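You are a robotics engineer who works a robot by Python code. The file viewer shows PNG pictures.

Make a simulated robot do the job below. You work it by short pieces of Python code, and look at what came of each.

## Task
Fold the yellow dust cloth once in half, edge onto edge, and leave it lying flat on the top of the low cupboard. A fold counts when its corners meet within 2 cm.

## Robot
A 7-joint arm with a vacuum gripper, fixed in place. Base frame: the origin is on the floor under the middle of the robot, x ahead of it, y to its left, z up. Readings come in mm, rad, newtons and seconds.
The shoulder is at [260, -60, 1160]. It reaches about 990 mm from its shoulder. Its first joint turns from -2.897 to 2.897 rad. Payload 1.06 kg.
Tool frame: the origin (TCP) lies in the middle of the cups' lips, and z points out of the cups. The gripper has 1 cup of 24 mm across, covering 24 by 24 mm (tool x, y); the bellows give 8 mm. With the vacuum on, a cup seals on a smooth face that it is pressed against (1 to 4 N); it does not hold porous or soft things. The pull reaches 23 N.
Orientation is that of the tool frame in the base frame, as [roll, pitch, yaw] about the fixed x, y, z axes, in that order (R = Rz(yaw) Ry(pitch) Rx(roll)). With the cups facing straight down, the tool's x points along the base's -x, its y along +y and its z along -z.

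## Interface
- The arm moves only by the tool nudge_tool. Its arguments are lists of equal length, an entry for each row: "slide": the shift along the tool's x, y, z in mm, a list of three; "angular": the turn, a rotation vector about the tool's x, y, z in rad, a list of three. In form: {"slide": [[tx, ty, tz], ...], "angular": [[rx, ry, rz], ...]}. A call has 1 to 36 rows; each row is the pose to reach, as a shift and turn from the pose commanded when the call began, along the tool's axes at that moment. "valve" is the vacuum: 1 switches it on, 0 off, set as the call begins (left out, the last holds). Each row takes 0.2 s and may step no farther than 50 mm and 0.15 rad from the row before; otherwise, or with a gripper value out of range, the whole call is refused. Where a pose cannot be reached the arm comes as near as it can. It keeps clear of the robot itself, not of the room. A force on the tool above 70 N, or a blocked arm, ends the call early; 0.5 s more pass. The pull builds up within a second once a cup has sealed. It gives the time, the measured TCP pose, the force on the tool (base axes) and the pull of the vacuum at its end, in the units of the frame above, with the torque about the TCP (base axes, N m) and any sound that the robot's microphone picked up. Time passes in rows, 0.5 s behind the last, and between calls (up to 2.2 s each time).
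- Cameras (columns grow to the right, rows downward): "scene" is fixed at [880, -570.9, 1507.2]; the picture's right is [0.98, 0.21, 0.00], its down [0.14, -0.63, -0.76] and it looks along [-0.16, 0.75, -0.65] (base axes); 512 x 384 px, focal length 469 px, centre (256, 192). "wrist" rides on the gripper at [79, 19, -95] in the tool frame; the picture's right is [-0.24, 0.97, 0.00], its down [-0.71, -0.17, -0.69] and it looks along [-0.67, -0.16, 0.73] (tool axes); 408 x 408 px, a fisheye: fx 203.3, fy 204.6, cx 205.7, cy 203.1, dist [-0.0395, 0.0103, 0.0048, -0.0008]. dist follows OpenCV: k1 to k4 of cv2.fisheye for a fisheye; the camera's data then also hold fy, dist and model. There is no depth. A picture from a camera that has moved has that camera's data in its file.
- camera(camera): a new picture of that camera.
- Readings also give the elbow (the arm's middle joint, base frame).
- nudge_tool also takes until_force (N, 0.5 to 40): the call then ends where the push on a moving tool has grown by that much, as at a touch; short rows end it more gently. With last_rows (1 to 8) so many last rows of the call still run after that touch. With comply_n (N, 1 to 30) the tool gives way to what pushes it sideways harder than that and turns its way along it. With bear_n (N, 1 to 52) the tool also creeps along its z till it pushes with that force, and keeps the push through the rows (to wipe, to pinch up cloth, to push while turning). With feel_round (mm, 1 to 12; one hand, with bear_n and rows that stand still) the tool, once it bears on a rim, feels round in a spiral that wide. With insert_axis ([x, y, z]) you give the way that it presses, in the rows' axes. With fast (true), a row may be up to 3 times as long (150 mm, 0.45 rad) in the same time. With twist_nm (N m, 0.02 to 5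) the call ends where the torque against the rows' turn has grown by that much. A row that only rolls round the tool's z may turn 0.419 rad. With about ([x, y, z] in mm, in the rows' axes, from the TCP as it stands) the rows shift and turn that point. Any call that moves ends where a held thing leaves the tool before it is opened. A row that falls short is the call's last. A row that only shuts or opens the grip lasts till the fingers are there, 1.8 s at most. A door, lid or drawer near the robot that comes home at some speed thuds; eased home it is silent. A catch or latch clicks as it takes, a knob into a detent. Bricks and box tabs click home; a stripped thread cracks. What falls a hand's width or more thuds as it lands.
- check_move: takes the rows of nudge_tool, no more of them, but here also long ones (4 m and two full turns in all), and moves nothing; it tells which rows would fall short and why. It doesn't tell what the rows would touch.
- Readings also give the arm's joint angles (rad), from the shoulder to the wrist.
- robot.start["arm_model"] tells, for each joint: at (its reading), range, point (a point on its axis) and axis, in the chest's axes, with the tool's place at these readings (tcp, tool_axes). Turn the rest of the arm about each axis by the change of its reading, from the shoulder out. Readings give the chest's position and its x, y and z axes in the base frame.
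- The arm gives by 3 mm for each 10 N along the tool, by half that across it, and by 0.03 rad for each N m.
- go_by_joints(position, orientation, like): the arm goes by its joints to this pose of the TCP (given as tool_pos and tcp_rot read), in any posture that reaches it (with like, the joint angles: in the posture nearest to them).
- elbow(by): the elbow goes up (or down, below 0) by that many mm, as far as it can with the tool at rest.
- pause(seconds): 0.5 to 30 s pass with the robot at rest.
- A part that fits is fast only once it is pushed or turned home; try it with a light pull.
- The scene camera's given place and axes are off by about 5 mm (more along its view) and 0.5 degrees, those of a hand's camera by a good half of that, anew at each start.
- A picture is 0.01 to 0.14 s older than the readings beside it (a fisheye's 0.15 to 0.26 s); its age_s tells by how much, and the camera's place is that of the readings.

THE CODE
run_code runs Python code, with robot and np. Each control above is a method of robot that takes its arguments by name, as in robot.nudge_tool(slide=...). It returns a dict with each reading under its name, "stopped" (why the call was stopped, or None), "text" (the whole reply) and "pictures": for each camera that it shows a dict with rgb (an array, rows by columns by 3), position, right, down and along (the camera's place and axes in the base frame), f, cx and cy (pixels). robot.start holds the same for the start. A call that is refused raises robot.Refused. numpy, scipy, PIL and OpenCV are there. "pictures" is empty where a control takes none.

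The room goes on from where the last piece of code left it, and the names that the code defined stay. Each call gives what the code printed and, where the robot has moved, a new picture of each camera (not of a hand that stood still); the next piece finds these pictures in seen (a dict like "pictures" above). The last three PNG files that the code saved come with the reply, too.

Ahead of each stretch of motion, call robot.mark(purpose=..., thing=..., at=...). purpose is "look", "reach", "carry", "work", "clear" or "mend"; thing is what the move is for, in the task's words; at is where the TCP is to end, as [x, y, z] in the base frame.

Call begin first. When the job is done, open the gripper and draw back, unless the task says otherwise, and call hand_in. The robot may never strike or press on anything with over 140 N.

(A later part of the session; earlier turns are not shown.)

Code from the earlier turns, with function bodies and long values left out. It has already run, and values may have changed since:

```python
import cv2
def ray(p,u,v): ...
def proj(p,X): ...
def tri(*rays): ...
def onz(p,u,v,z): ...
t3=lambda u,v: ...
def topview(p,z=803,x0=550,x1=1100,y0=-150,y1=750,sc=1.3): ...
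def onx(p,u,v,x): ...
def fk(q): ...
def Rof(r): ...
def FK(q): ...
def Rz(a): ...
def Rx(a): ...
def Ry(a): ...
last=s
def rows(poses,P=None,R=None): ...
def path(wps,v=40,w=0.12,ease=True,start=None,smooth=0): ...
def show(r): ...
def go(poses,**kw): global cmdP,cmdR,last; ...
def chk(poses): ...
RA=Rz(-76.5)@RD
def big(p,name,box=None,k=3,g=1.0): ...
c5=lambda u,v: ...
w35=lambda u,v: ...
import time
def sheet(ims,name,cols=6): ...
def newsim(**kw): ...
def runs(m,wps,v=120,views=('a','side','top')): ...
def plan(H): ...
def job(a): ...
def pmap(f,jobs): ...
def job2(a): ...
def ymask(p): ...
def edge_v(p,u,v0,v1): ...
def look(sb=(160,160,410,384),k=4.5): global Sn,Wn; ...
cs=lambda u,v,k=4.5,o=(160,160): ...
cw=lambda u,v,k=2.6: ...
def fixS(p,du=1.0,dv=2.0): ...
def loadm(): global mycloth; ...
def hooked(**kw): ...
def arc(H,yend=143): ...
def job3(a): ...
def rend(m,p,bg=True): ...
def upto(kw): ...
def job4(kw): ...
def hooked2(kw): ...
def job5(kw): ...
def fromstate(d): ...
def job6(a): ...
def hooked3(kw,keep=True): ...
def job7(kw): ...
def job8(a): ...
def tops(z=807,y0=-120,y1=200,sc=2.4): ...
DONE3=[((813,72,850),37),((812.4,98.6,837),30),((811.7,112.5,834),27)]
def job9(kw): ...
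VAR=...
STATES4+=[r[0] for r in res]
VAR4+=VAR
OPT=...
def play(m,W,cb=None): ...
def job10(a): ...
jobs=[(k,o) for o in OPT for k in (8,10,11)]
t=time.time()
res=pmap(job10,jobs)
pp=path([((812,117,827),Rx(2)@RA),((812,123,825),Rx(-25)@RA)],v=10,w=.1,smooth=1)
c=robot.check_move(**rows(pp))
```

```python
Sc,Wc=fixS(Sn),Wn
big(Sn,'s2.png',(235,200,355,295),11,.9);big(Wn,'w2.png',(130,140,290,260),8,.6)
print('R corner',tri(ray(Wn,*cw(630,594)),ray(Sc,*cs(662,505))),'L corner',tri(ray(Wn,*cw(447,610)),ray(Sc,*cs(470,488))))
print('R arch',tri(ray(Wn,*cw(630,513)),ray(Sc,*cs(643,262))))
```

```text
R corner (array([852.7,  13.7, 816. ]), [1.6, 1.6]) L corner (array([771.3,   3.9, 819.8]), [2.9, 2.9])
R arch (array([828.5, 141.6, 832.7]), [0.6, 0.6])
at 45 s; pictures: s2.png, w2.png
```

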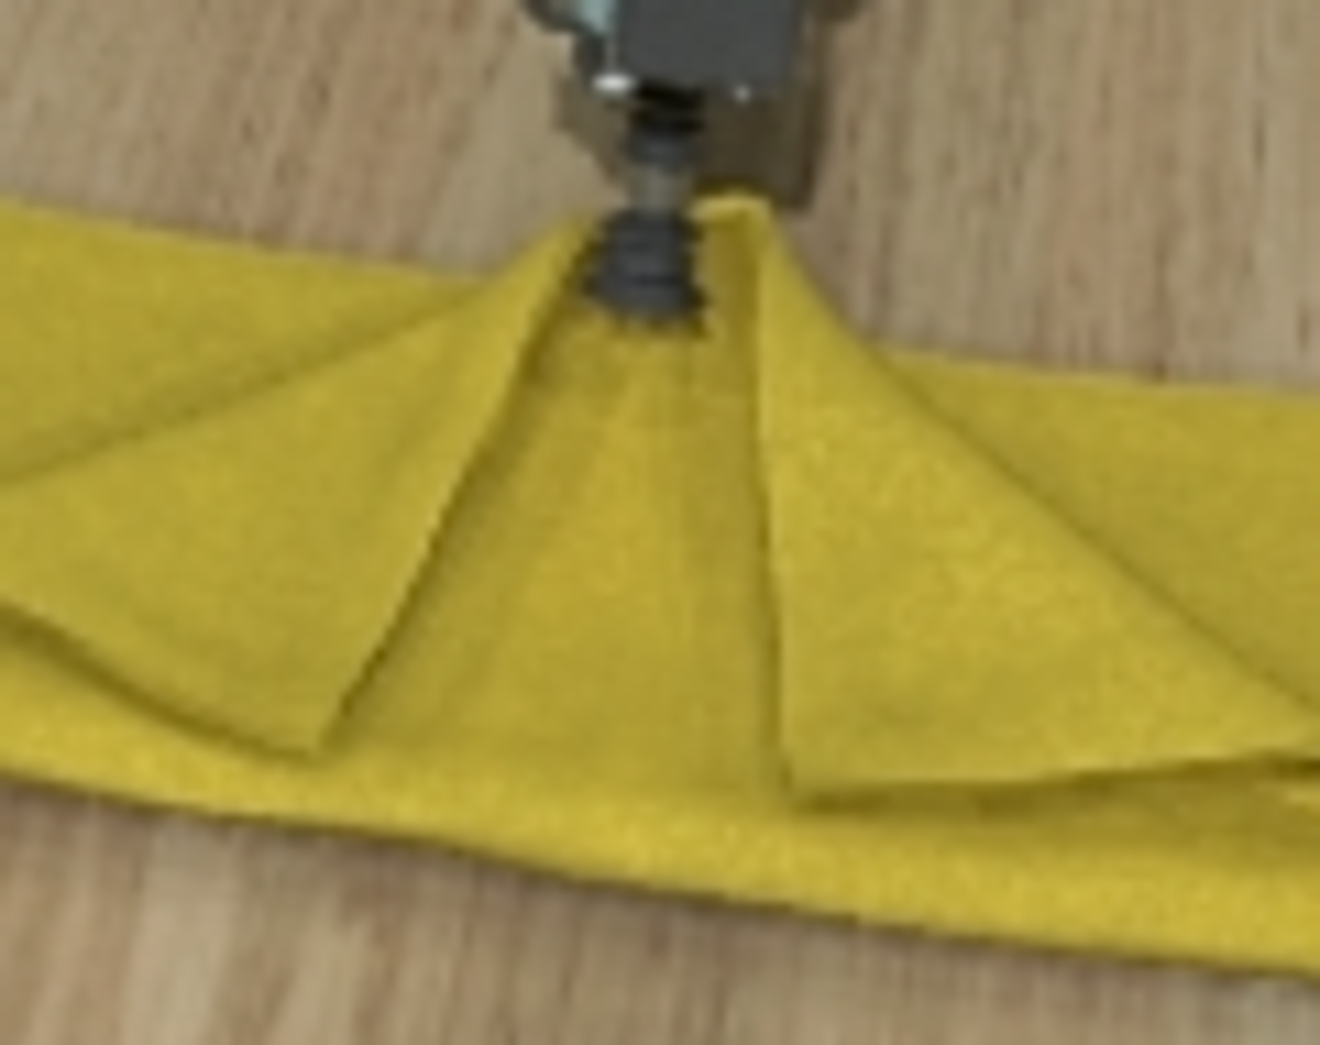

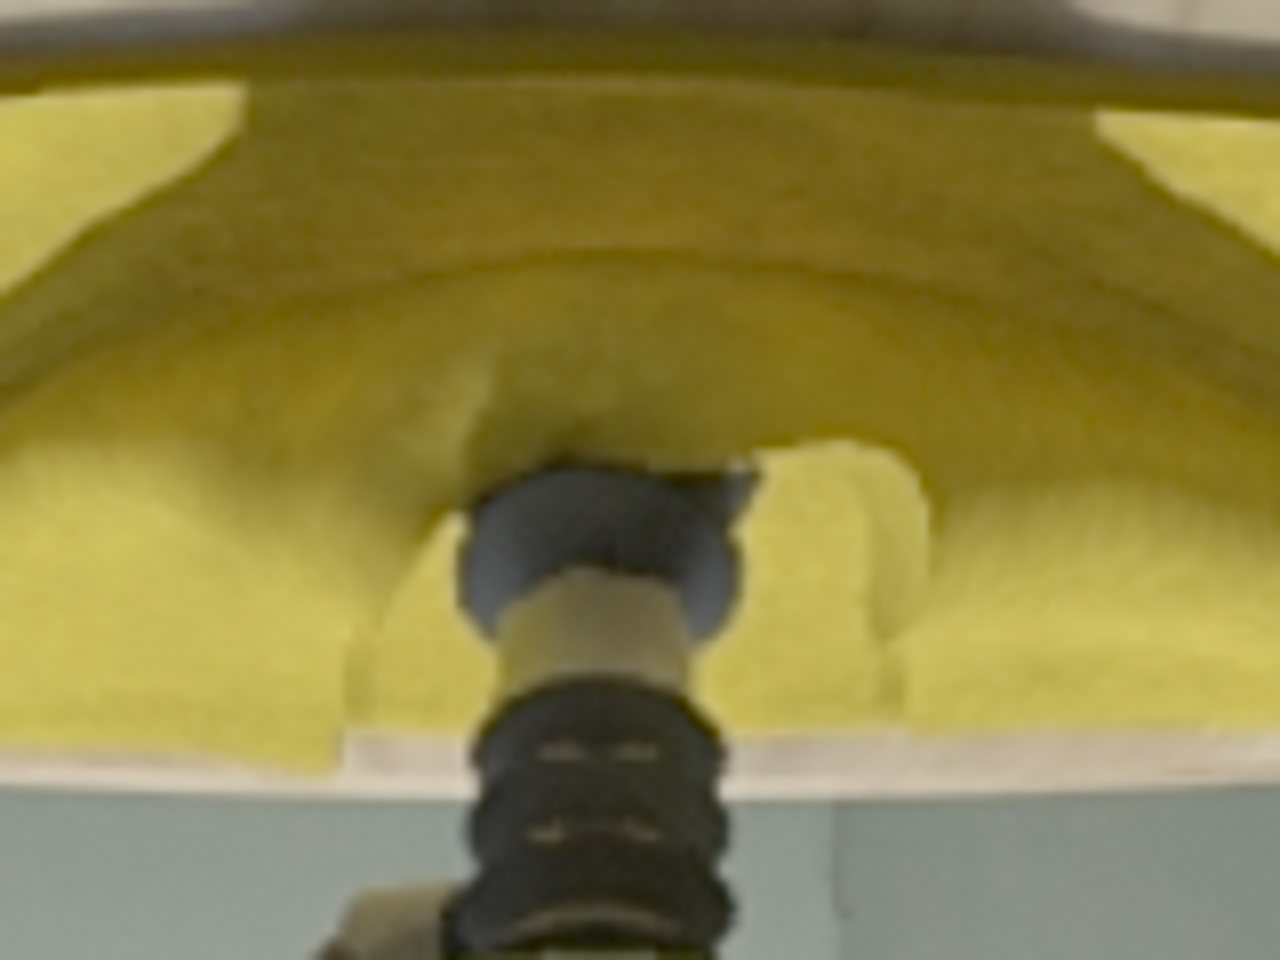

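```python
robot.mark(purpose="work",thing="yellow dust cloth",at=[818,102,824])
cmdP=np.array(last['tool_pos'])
pp=path([((815,116,822),Rx(-25)@RA),((818,102,824),Rx(-22)@RA)],v=6,w=.08,smooth=1)
print(len(pp));r=go(pp);look()
def zoom(sb=(200,195,385,305),wb=(60,110,350,290)):
    big(Sn,'s2.png',sb,7,.9);big(Wn,'w2.png',wb,4.5,.7)
zoom()
```

```text
6
t 46.1 pos [817.7, 102.1, 824.9] zaxis [-0.001 -0.379 -0.925] F [0.6, 0.1, -0.5] T [0.01, -0.02, 0.0] pull 0.2 stop None
  q [-0.874, 1.22, -0.536, 1.538, 0.284, 0.682, 1.707] elbow [532.6, 234.6, 1271.7]
at 46 s; pictures: scene, wrist, w.png, s2.png, w2.png
```

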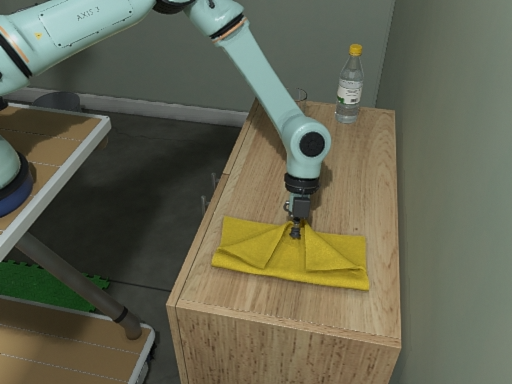

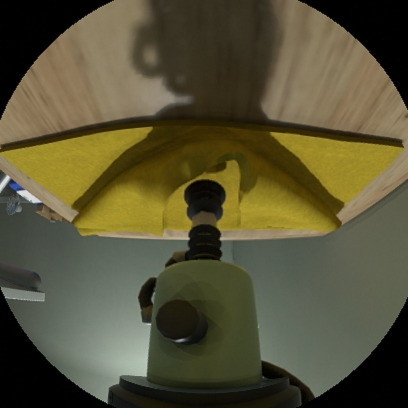

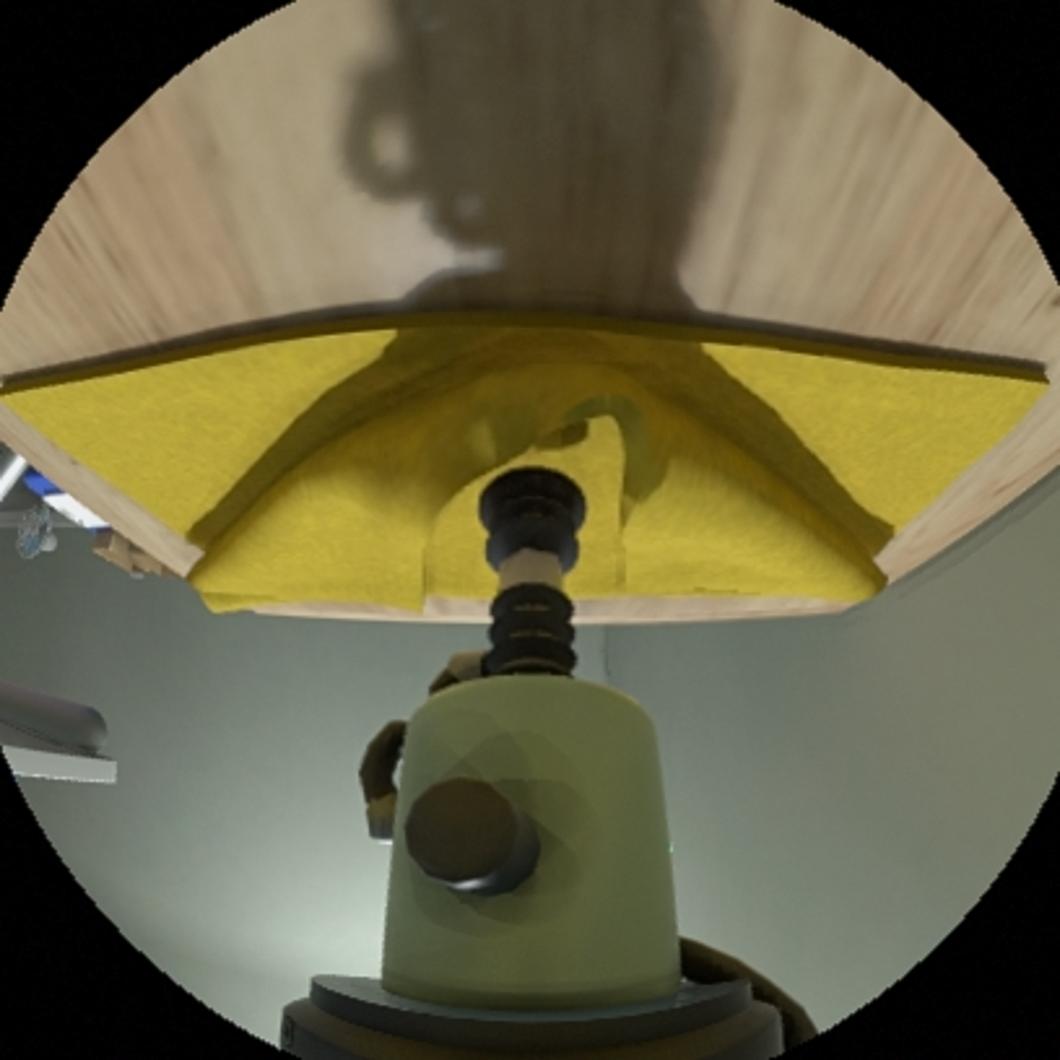

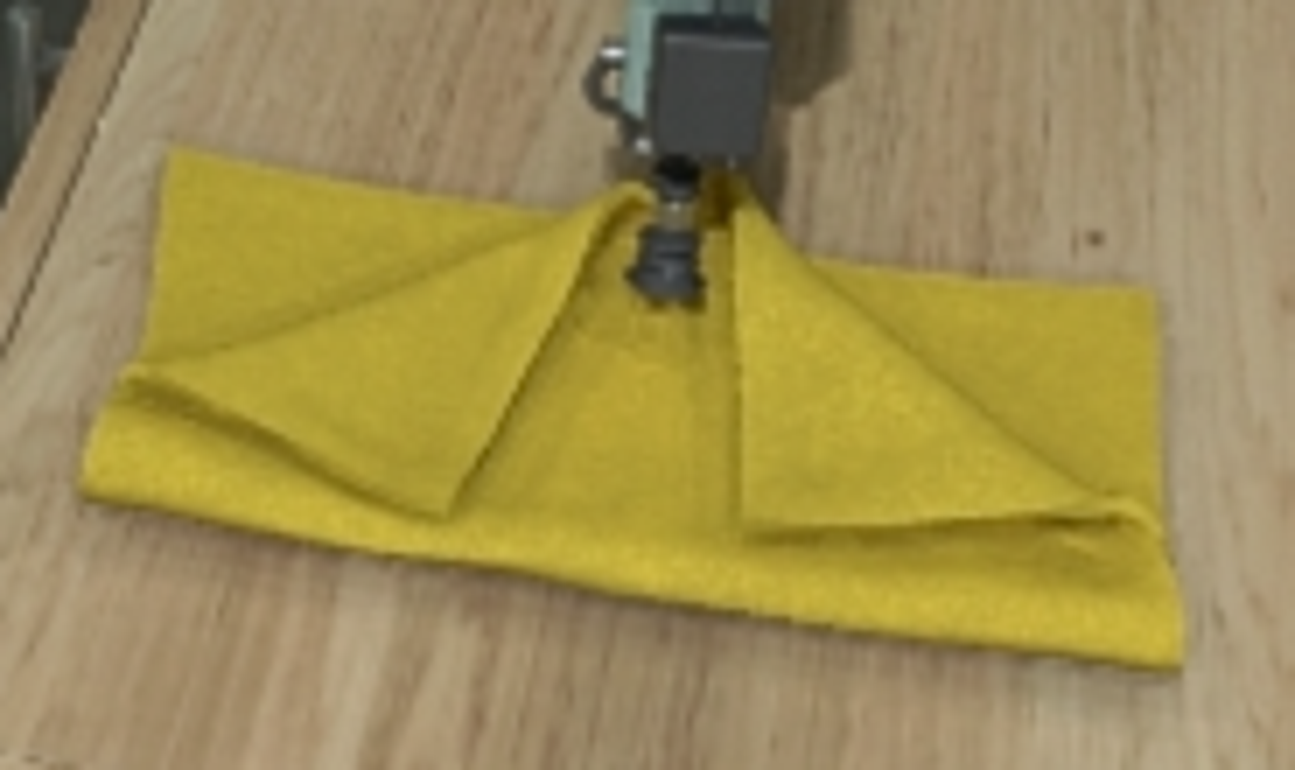

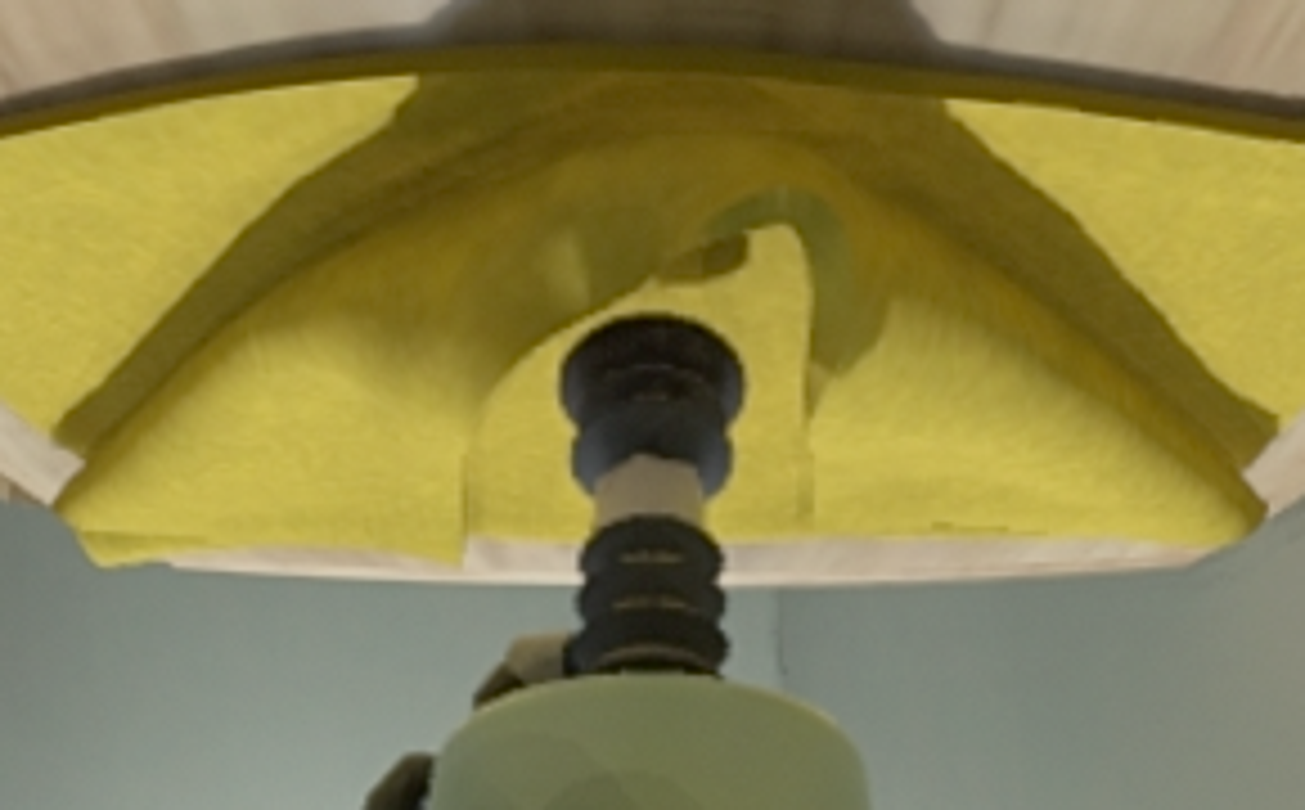

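```python
Sd,Wd=fixS(Sn),Wn
src=open('mycloth.py').read()
src=src.replace("nl=1.):","nl=1.,ry=0.,kf=1.):")
src=src.replace("        s.Q=np.stack","""        s.ry,s.kf=ry,kf;s.cen=np.r_[I[:,1:-1].ravel(),I[1:-1].ravel()];s.C=C;s.CT=(C.T*(2*G*c**3/h**4)).tocsr();s.pf=np.zeros(len(s.cen));s.k0=s.pf.copy();s.pt=np.zeros(C.shape[0]);s.t0=s.pt.copy()
        s.Q=np.stack""")
src=src.replace("        F[:,2]-=G*s.m[:,0]\n","""        F[:,2]-=G*s.m[:,0]
        if getattr(s,'ry',0)>0:
            if s.it%4==0:
                x=X[s.Q];nq=cross(x[:,2]-x[:,0],x[:,3]-x[:,1]);s.nq=nq/nrm(nq)[:,None];nn=s.Cq.T@s.nq;s.nn=(nn/(nrm(nn)[:,None]+1e-9))[s.cen]
            lim=s.h**2/s.ry/s.kf
            kk=dot(s.AB@X,s.nn);s.pf=np.clip(s.pf+kk-s.k0,-lim,lim);s.k0=kk;F-=s.ABT@(s.nn*(s.kf*s.pf)[:,None])
            kk=dot(s.C@X,s.nq);s.pt=np.clip(s.pt+kk-s.t0,-lim/2,lim/2);s.t0=kk;F-=s.CT@(s.nq*(s.kf*s.pt)[:,None])
""",1)
open('mycloth.py','w').write(src);loadm()
def job11(kw):
    m,c1=hooked3(kw);c2=m.X[[0,m.n-1]].round().tolist()
    for P,ph in DONE3: m.move(P,Rx(ph)@RA,np.linalg.norm(P-m.P)/90)
    c3=m.X[[0,m.n-1]].round().tolist();m.pin=(m.pin[0][1:2],m.pin[1][1:2])
    play(m,[(812,117,827,2,0,.3),(812,125,824,-25,0,.3)]);m.pin=None;cy=m.cyl;m.cyl=[(1,-200,-210)];play(m,[(818,102,825,-22,0,.3)]);m.cyl=cy;m.wait(.2)
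    im=cv2.resize(rend(m,Sd)[200:330,190:390],None,fx=2,fy=2);cv2.putText(im,str(list(kw.values())),(3,12),0,.45,(0,0,0),1);return m.__dict__,im,(c2,c3)
VAR=[dict(c=c,mut=.55,muc=mc,n=31,shear=sh,comp=cp,nl=2,ry=ry,kf=kf) for c,mc,sh,cp,ry,kf in ((15,.6,.2,.3,15,2.),(13,.6,.2,.3,8,3.),(16,.6,.2,.3,30,1.),(15,.6,.1,.3,20,2.))]
t=time.time();res=pmap(job11,VAR);STATES5=[r[0] for r in res];VAR5=VAR
for kw,r in zip(VAR,res):
    X=r[0]['X'];n=kw['n'];print(kw,r[2],X[[0,n-1]].round().tolist(),'crease',X[n//2::n][n//3:][:,1].min().round(),'loop top',X[n//2::n][X[n//2::n,1]<30][:,2].max().round(),'far',X[-1].round())
sheet([r[1] for r in res],'sim13.png',4);print(time.time()-t)
```

```text
{'c': 15, 'mut': 0.55, 'muc': 0.6, 'n': 31, 'shear': 0.2, 'comp': 0.3, 'nl': 2, 'ry': 15, 'kf': 2.0} ([[742.0, -74.0, 804.0], [894.0, -69.0, 804.0]], [[735.0, -5.0, 819.0], [896.0, -0.0, 820.0]]) [[665.0, 124.0, 828.0], [887.0, 18.0, 815.0]] crease -9.0 loop top 816.0 far [965. 142. 804.]
{'c': 13, 'mut': 0.55, 'muc': 0.6, 'n': 31, 'shear': 0.2, 'comp': 0.3, 'nl': 2, 'ry': 8, 'kf': 3.0} ([[740.0, -73.0, 804.0], [891.0, -71.0, 804.0]], [[739.0, -5.0, 813.0], [892.0, -3.0, 812.0]]) [[742.0, 17.0, 815.0], [882.0, 9.0, 816.0]] crease -8.0 loop top 815.0 far [965. 142. 804.]
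{'c': 16, 'mut': 0.55, 'muc': 0.6, 'n': 31, 'shear': 0.2, 'comp': 0.3, 'nl': 2, 'ry': 30, 'kf': 1.0} ([[750.0, -77.0, 804.0], [880.0, -76.0, 804.0]], [[731.0, -3.0, 821.0], [894.0, -2.0, 822.0]]) [[664.0, 134.0, 808.0], [964.0, 134.0, 808.0]] crease -7.0 loop top 816.0 far [965. 142. 804.]
{'c': 15, 'mut': 0.55, 'muc': 0.6, 'n': 31, 'shear': 0.1, 'comp': 0.3, 'nl': 2, 'ry': 20, 'kf': 2.0} ([[738.0, -72.0, 804.0], [897.0, -68.0, 804.0]], [[742.0, -9.0, 817.0], [895.0, -1.0, 817.0]]) [[740.0, 15.0, 816.0], [891.0, 19.0, 815.0]] crease -10.0 loop top 816.0 far [965. 142. 804.]
66.82343816757202
at 46 s; pictures: sim13.png
```

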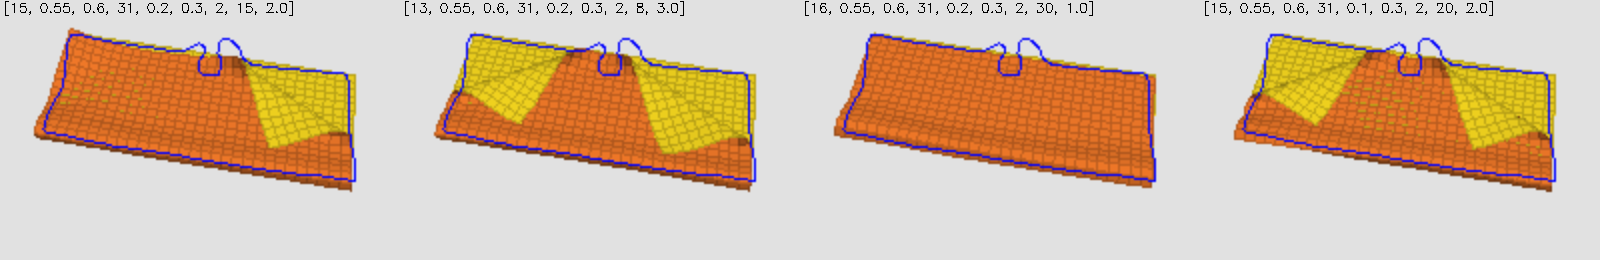

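```python
VAR=[dict(c=c,mut=.55,muc=mc,n=31,shear=sh,comp=cp,nl=2,ry=ry,kf=kf) for c,mc,sh,cp,ry,kf in ((16,.6,.15,.08,20,1.5),(15,.9,.15,.12,12,1.5),(17,.5,.1,.07,30,1.),(16,1.,.1,.12,20,1.))]
t=time.time();res=pmap(job11,VAR);STATES5+=[r[0] for r in res];VAR5+=VAR
for kw,r in zip(VAR,res):
    X=r[0]['X'];n=kw['n'];print(kw,r[2],X[[0,n-1]].round().tolist(),'crease',X[n//2::n][n//3:][:,1].min().round(),'far',X[-1].round());print(' edge',X[16:31:2].round().tolist());print(' mid',X[15::31][:16:2].round().tolist())
sheet([r[1] for r in res],'sim13.png',4);print(time.time()-t)
```

```text
{'c': 16, 'mut': 0.55, 'muc': 0.6, 'n': 31, 'shear': 0.15, 'comp': 0.08, 'nl': 2, 'ry': 20, 'kf': 1.5} ([[766.0, -81.0, 804.0], [863.0, -80.0, 804.0]], [[771.0, -17.0, 812.0], [872.0, -9.0, 812.0]]) [[763.0, 2.0, 814.0], [882.0, 30.0, 814.0]] crease -10.0 far [965. 142. 804.]
 edge [[823.0, 127.0, 811.0], [842.0, 126.0, 813.0], [859.0, 121.0, 822.0], [869.0, 106.0, 832.0], [872.0, 87.0, 833.0], [874.0, 67.0, 827.0], [878.0, 49.0, 820.0], [882.0, 30.0, 814.0]]
 mid [[813.0, 127.0, 811.0], [813.0, 107.0, 808.0], [813.0, 87.0, 808.0], [814.0, 67.0, 808.0], [814.0, 47.0, 808.0], [814.0, 27.0, 808.0], [814.0, 7.0, 813.0], [815.0, -10.0, 810.0]]
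{'c': 15, 'mut': 0.55, 'muc': 0.9, 'n': 31, 'shear': 0.15, 'comp': 0.12, 'nl': 2, 'ry': 12, 'kf': 1.5} ([[766.0, -81.0, 804.0], [867.0, -79.0, 804.0]], [[771.0, -16.0, 815.0], [863.0, -14.0, 815.0]]) [[663.0, 119.0, 808.0], [963.0, 122.0, 808.0]] crease -12.0 far [965. 142. 804.]
 edge [[823.0, 123.0, 808.0], [843.0, 123.0, 808.0], [863.0, 123.0, 808.0], [883.0, 123.0, 808.0], [903.0, 123.0, 808.0], [923.0, 123.0, 808.0], [943.0, 122.0, 808.0], [963.0, 122.0, 808.0]]
 mid [[813.0, 123.0, 808.0], [813.0, 103.0, 808.0], [813.0, 83.0, 808.0], [813.0, 63.0, 808.0], [814.0, 43.0, 808.0], [814.0, 23.0, 811.0], [814.0, 4.0, 816.0], [815.0, -12.0, 810.0]]
{'c': 17, 'mut': 0.55, 'muc': 0.5, 'n': 31, 'shear': 0.1, 'comp': 0.07, 'nl': 2, 'ry': 30, 'kf': 1.0} ([[772.0, -83.0, 804.0], [858.0, -81.0, 804.0]], [[778.0, -18.0, 811.0], [852.0, -15.0, 810.0]]) [[771.0, 3.0, 813.0], [887.0, 47.0, 826.0]] crease -9.0 far [965. 142. 804.]
 edge [[824.0, 128.0, 808.0], [844.0, 128.0, 808.0], [863.0, 126.0, 811.0], [880.0, 121.0, 819.0], [888.0, 107.0, 829.0], [888.0, 87.0, 831.0], [887.0, 67.0, 828.0], [887.0, 47.0, 826.0]]
 mid [[814.0, 128.0, 809.0], [813.0, 108.0, 808.0], [813.0, 88.0, 808.0], [814.0, 68.0, 808.0], [814.0, 48.0, 808.0], [814.0, 28.0, 808.0], [814.0, 9.0, 812.0], [815.0, -9.0, 811.0]]
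{'c': 16, 'mut': 0.55, 'muc': 1.0, 'n': 31, 'shear': 0.1, 'comp': 0.12, 'nl': 2, 'ry': 20, 'kf': 1.0} ([[767.0, -83.0, 804.0], [863.0, -81.0, 804.0]], [[773.0, -17.0, 816.0], [857.0, -16.0, 814.0]]) [[663.0, 111.0, 807.0], [963.0, 121.0, 808.0]] crease -13.0 far [965. 142. 804.]
 edge [[823.0, 122.0, 808.0], [843.0, 122.0, 808.0], [863.0, 122.0, 808.0], [883.0, 121.0, 808.0], [903.0, 121.0, 808.0], [923.0, 121.0, 808.0], [943.0, 121.0, 808.0], [963.0, 121.0, 808.0]]
 mid [[812.0, 122.0, 808.0], [813.0, 102.0, 808.0], [813.0, 82.0, 808.0], [814.0, 62.0, 808.0], [814.0, 42.0, 808.0], [815.0, 22.0, 810.0], [815.0, 4.0, 816.0], [815.0, -13.0, 811.0]]
63.37660813331604
at 46 s; pictures: sim13.png
```

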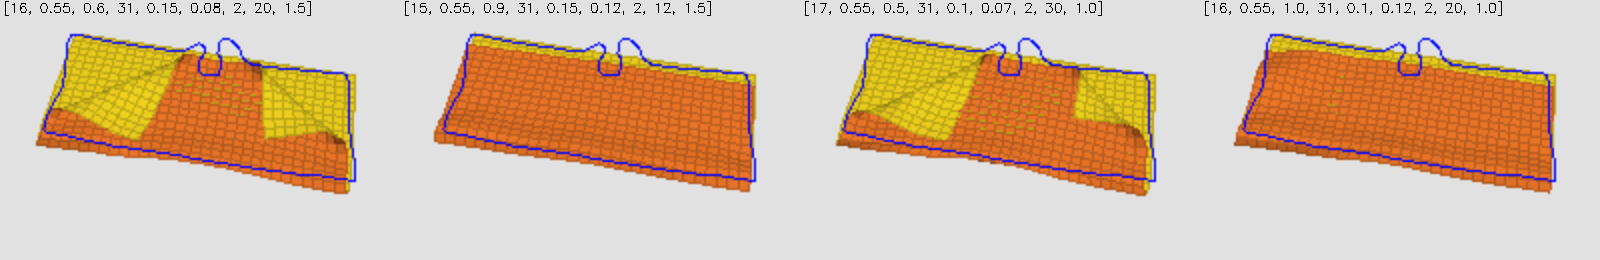

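```python
ST=dict(s1=[(10,60,815),(60,85,817),(100,125,819),(150,135,819)],s2=[(10,50,816),(70,62,818),(150,125,820),(175,150,820)],s3=[(10,42,817),(80,85,830),(135,130,822),(170,150,820)],s4=[(10,60,815),(90,70,817),(170,95,818),(185,110,818)])
def job12(a):
    k,o,mur=a;m=fromstate(STATES5[k]);m.mur=mur;ims=[];m.cyl=[(12,0,-4),(7.5,-3,-61),(20,-60,-99)]
    for i,(dx,y,z) in enumerate(ST[o]):
        P=np.array([813-dx,y,z]);m.move(P,RA,np.linalg.norm(P-m.P)/110)
        if i: ims.append(m.draw('top',size=200,label=f'{k}{o} {mur}'))
    m.move(m.P+[0,0,40],None,.3);m.wait(.2);ims.append(m.draw('top',size=200))
    return m.corners()[:,:2].tolist(),m.X[-1].round().tolist(),ims
jobs=[(k,o,mur) for o in ST for k,mur in ((4,.6),(4,1.3),(1,.6),(1,1.3))]
t=time.time();res=pmap(job12,jobs)
for j,r in zip(jobs,res): print(j,r[:2])
sheet([im for r in res for im in r[2]],'sim14.png',8);print(time.time()-t)
```

```text
(4, 's1', 0.6) ([[-2.0, -23.0], [-2.0, -18.0]], [965.0, 142.0, 804.0])
(4, 's1', 1.3) ([[-2.0, -22.0], [-2.0, -18.0]], [965.0, 142.0, 804.0])
(1, 's1', 0.6) ([[-3.0, -15.0], [-83.0, -133.0]], [965.0, 142.0, 804.0])
(1, 's1', 1.3) ([[-3.0, -15.0], [-83.0, -133.0]], [965.0, 142.0, 804.0])
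(4, 's2', 0.6) ([[-2.0, -23.0], [-2.0, -18.0]], [965.0, 142.0, 804.0])
(4, 's2', 1.3) ([[-2.0, -22.0], [-2.0, -18.0]], [965.0, 142.0, 804.0])
(1, 's2', 0.6) ([[-3.0, -15.0], [-83.0, -133.0]], [965.0, 142.0, 804.0])
(1, 's2', 1.3) ([[-3.0, -15.0], [-83.0, -133.0]], [965.0, 142.0, 804.0])
(4, 's3', 0.6) ([[-2.0, -23.0], [-2.0, -18.0]], [965.0, 142.0, 804.0])
(4, 's3', 1.3) ([[-2.0, -22.0], [-2.0, -18.0]], [965.0, 142.0, 804.0])
(1, 's3', 0.6) ([[-3.0, -15.0], [-83.0, -133.0]], [965.0, 142.0, 804.0])
(1, 's3', 1.3) ([[-3.0, -15.0], [-83.0, -133.0]], [965.0, 142.0, 804.0])
(4, 's4', 0.6) ([[-2.0, -22.0], [-2.0, -18.0]], [965.0, 142.0, 804.0])
(4, 's4', 1.3) ([[-2.0, -22.0], [-2.0, -18.0]], [965.0, 142.0, 804.0])
(1, 's4', 0.6) ([[-3.0, -15.0], [-83.0, -133.0]], [965.0, 142.0, 804.0])
(1, 's4', 1.3) ([[-3.0, -15.0], [-83.0, -133.0]], [965.0, 142.0, 804.0])
112.66944861412048
at 46 s; pictures: sim14.png
```

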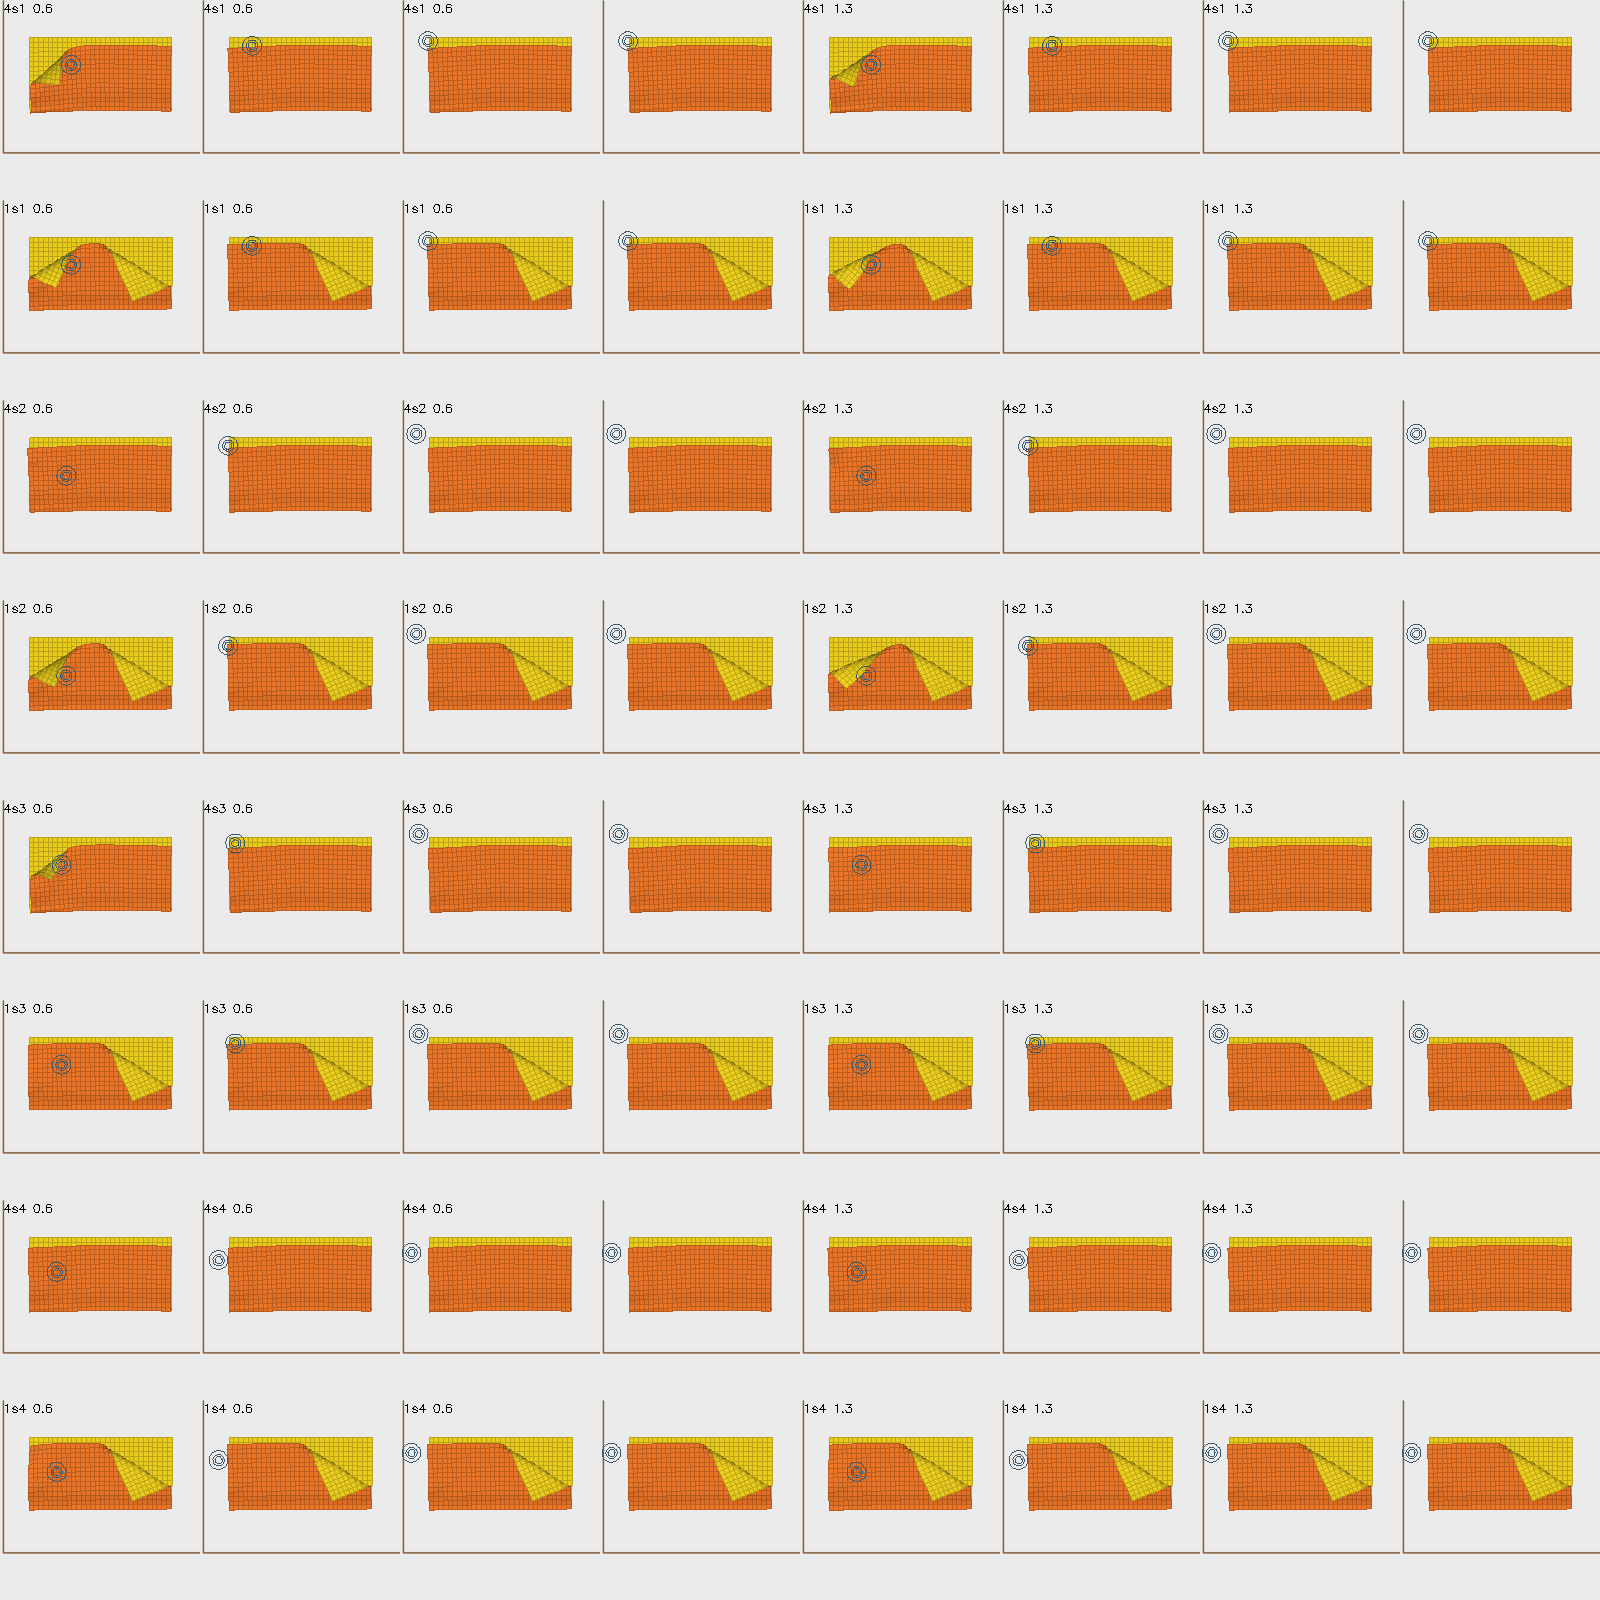

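```python
robot.mark(purpose="work",thing="yellow dust cloth",at=[868,68,817])
cmdP=np.array(last['tool_pos'])
pp=path([((817,75,820),Rx(-8)@RA),((824,58,816),RA),((868,66,817),RA)],v=10,w=.08,smooth=.7)
print(len(pp));r=go(pp);look();zoom(wb=(20,90,390,310))
```

```text
11
t 48.5 pos [867.7, 63.9, 816.4] zaxis [ 0.     0.001 -1.   ] F [-0.9, -0.9, 0.0] T [-0.02, -0.01, 0.02] pull 0.1 stop None
  q [-0.478, 1.117, -0.251, 1.468, 0.4, 0.588, 1.363] elbow [611.7, 109.9, 1305.1]
at 49 s; pictures: scene, wrist, w.png, s2.png, w2.png
```

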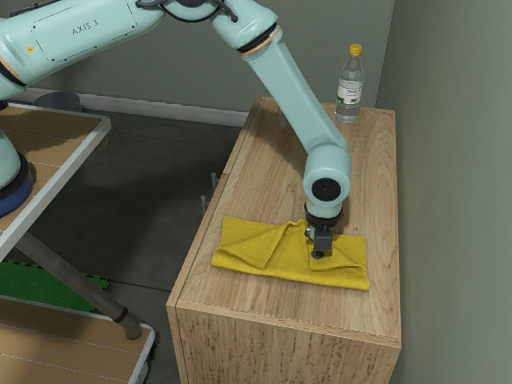

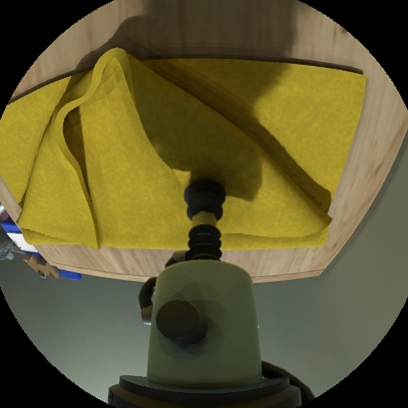

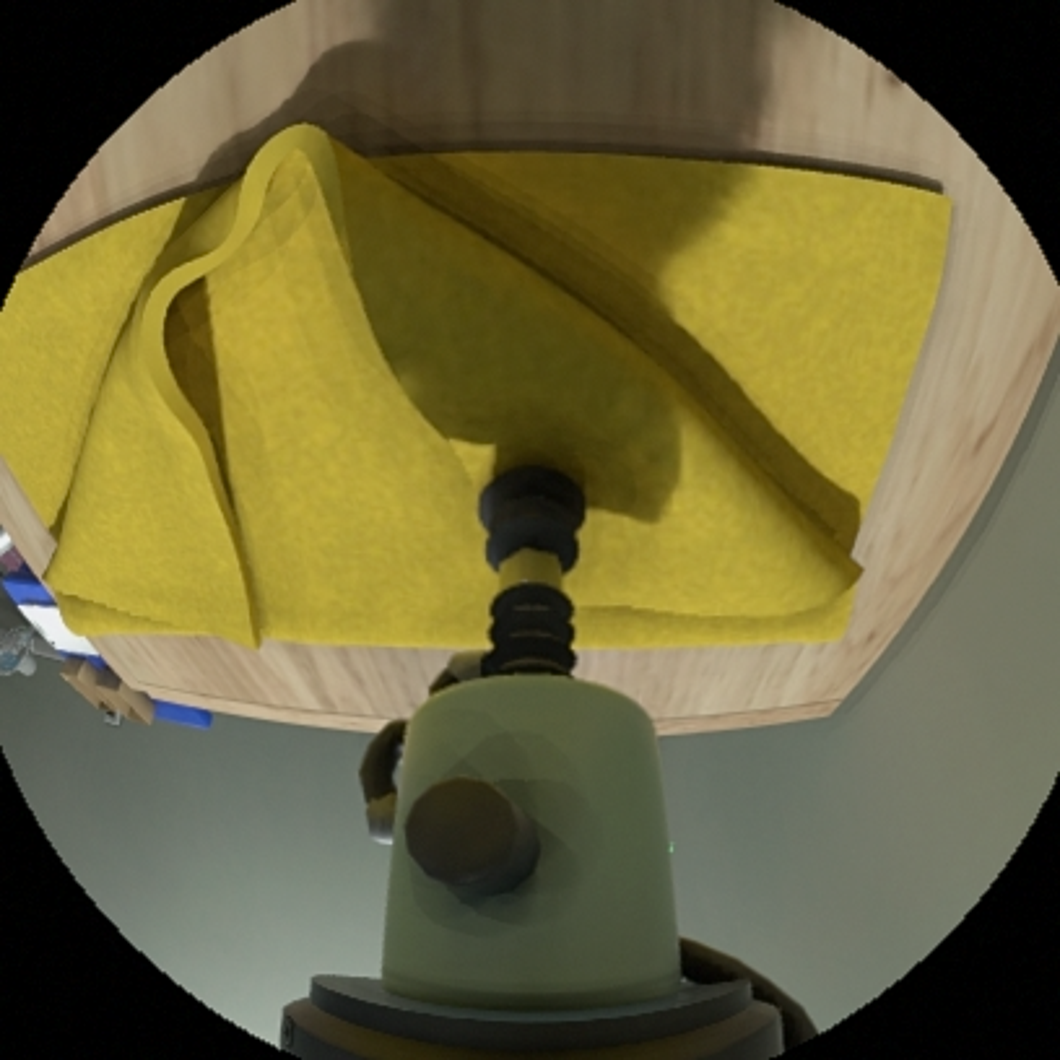

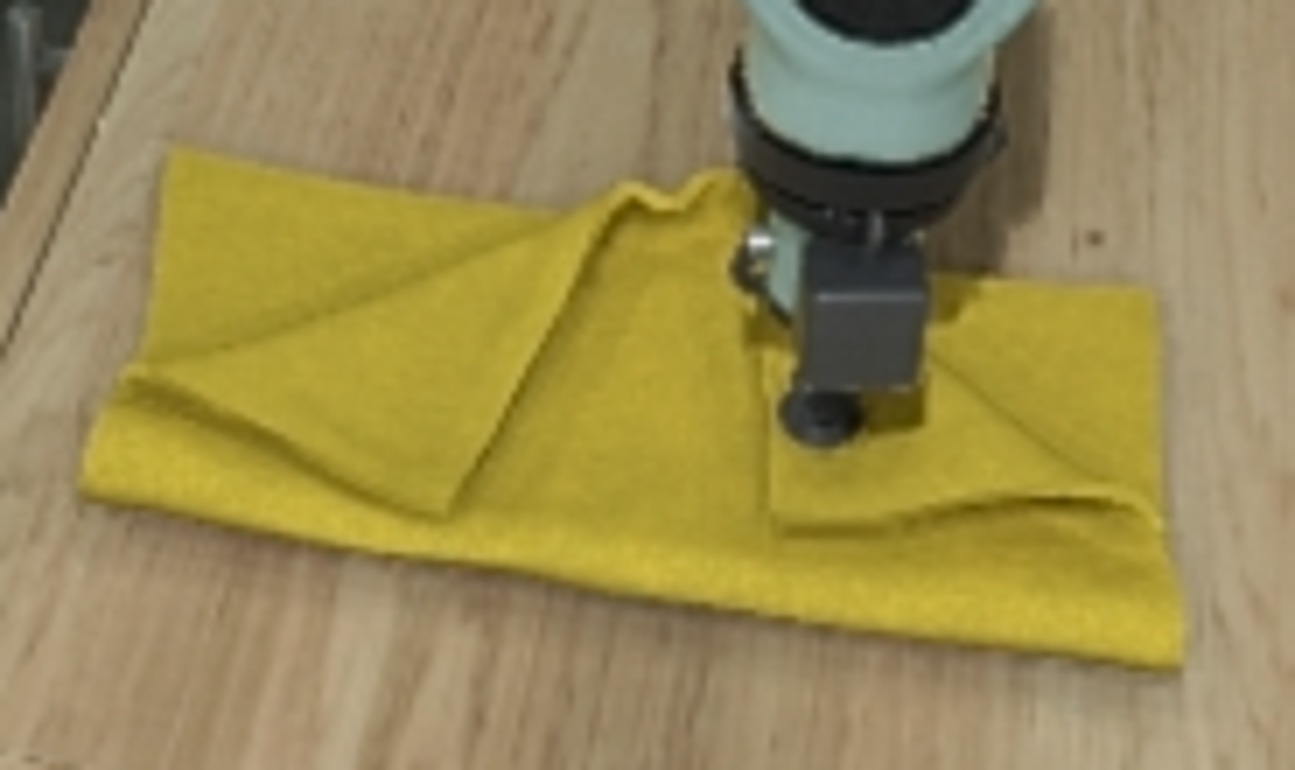

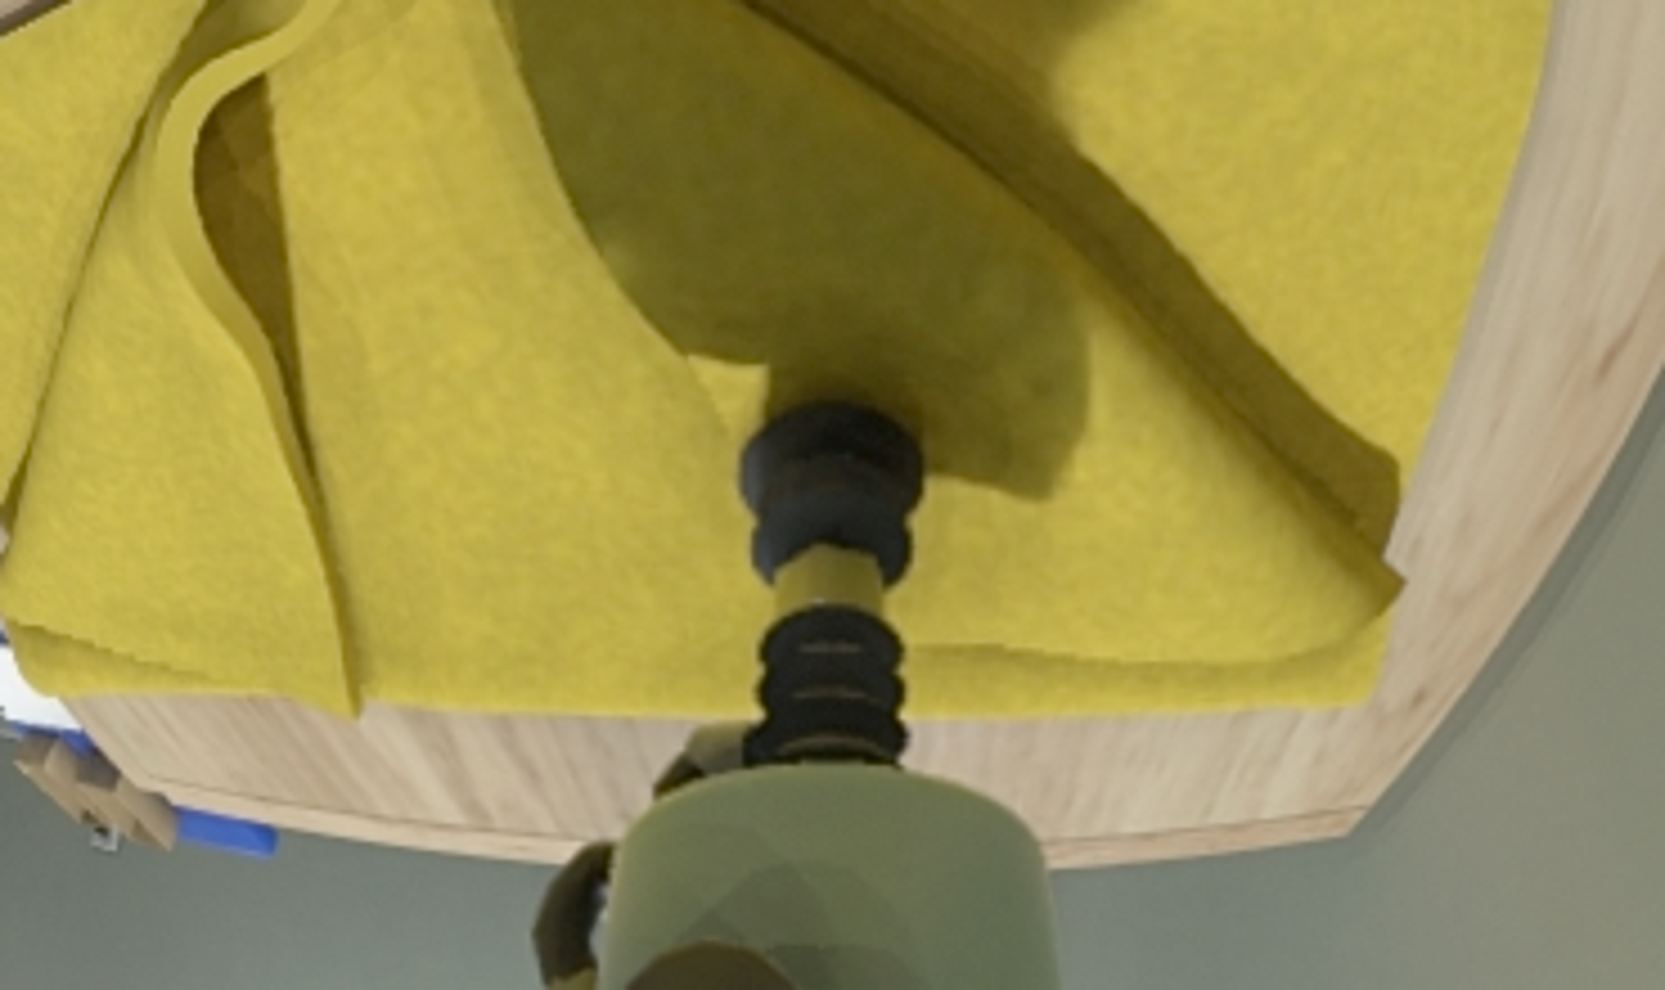

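```python
robot.mark(purpose="work",thing="yellow dust cloth",at=[880,78,813])
cmdP=np.array(last['tool_pos'])
pp=[(np.array(p,float),RA) for p in [(868.5,65,814.5),(871,68,813.5),(874,71.5,813.3),(877,75,813.3),(880,78,813.3)]]
r=go(pp);look();zoom(wb=(20,40,390,280))
```

```text
t 49.9 pos [881.4, 80.0, 813.6] zaxis [ 0.     0.001 -1.   ] F [-0.4, -0.1, -0.3] T [0.01, -0.02, 0.01] pull 0.0 stop None
  q [-0.49, 1.148, -0.253, 1.401, 0.389, 0.623, 1.398] elbow [610.4, 118.4, 1296.9]
at 50 s; pictures: scene, wrist, w.png, s2.png, w2.png
```

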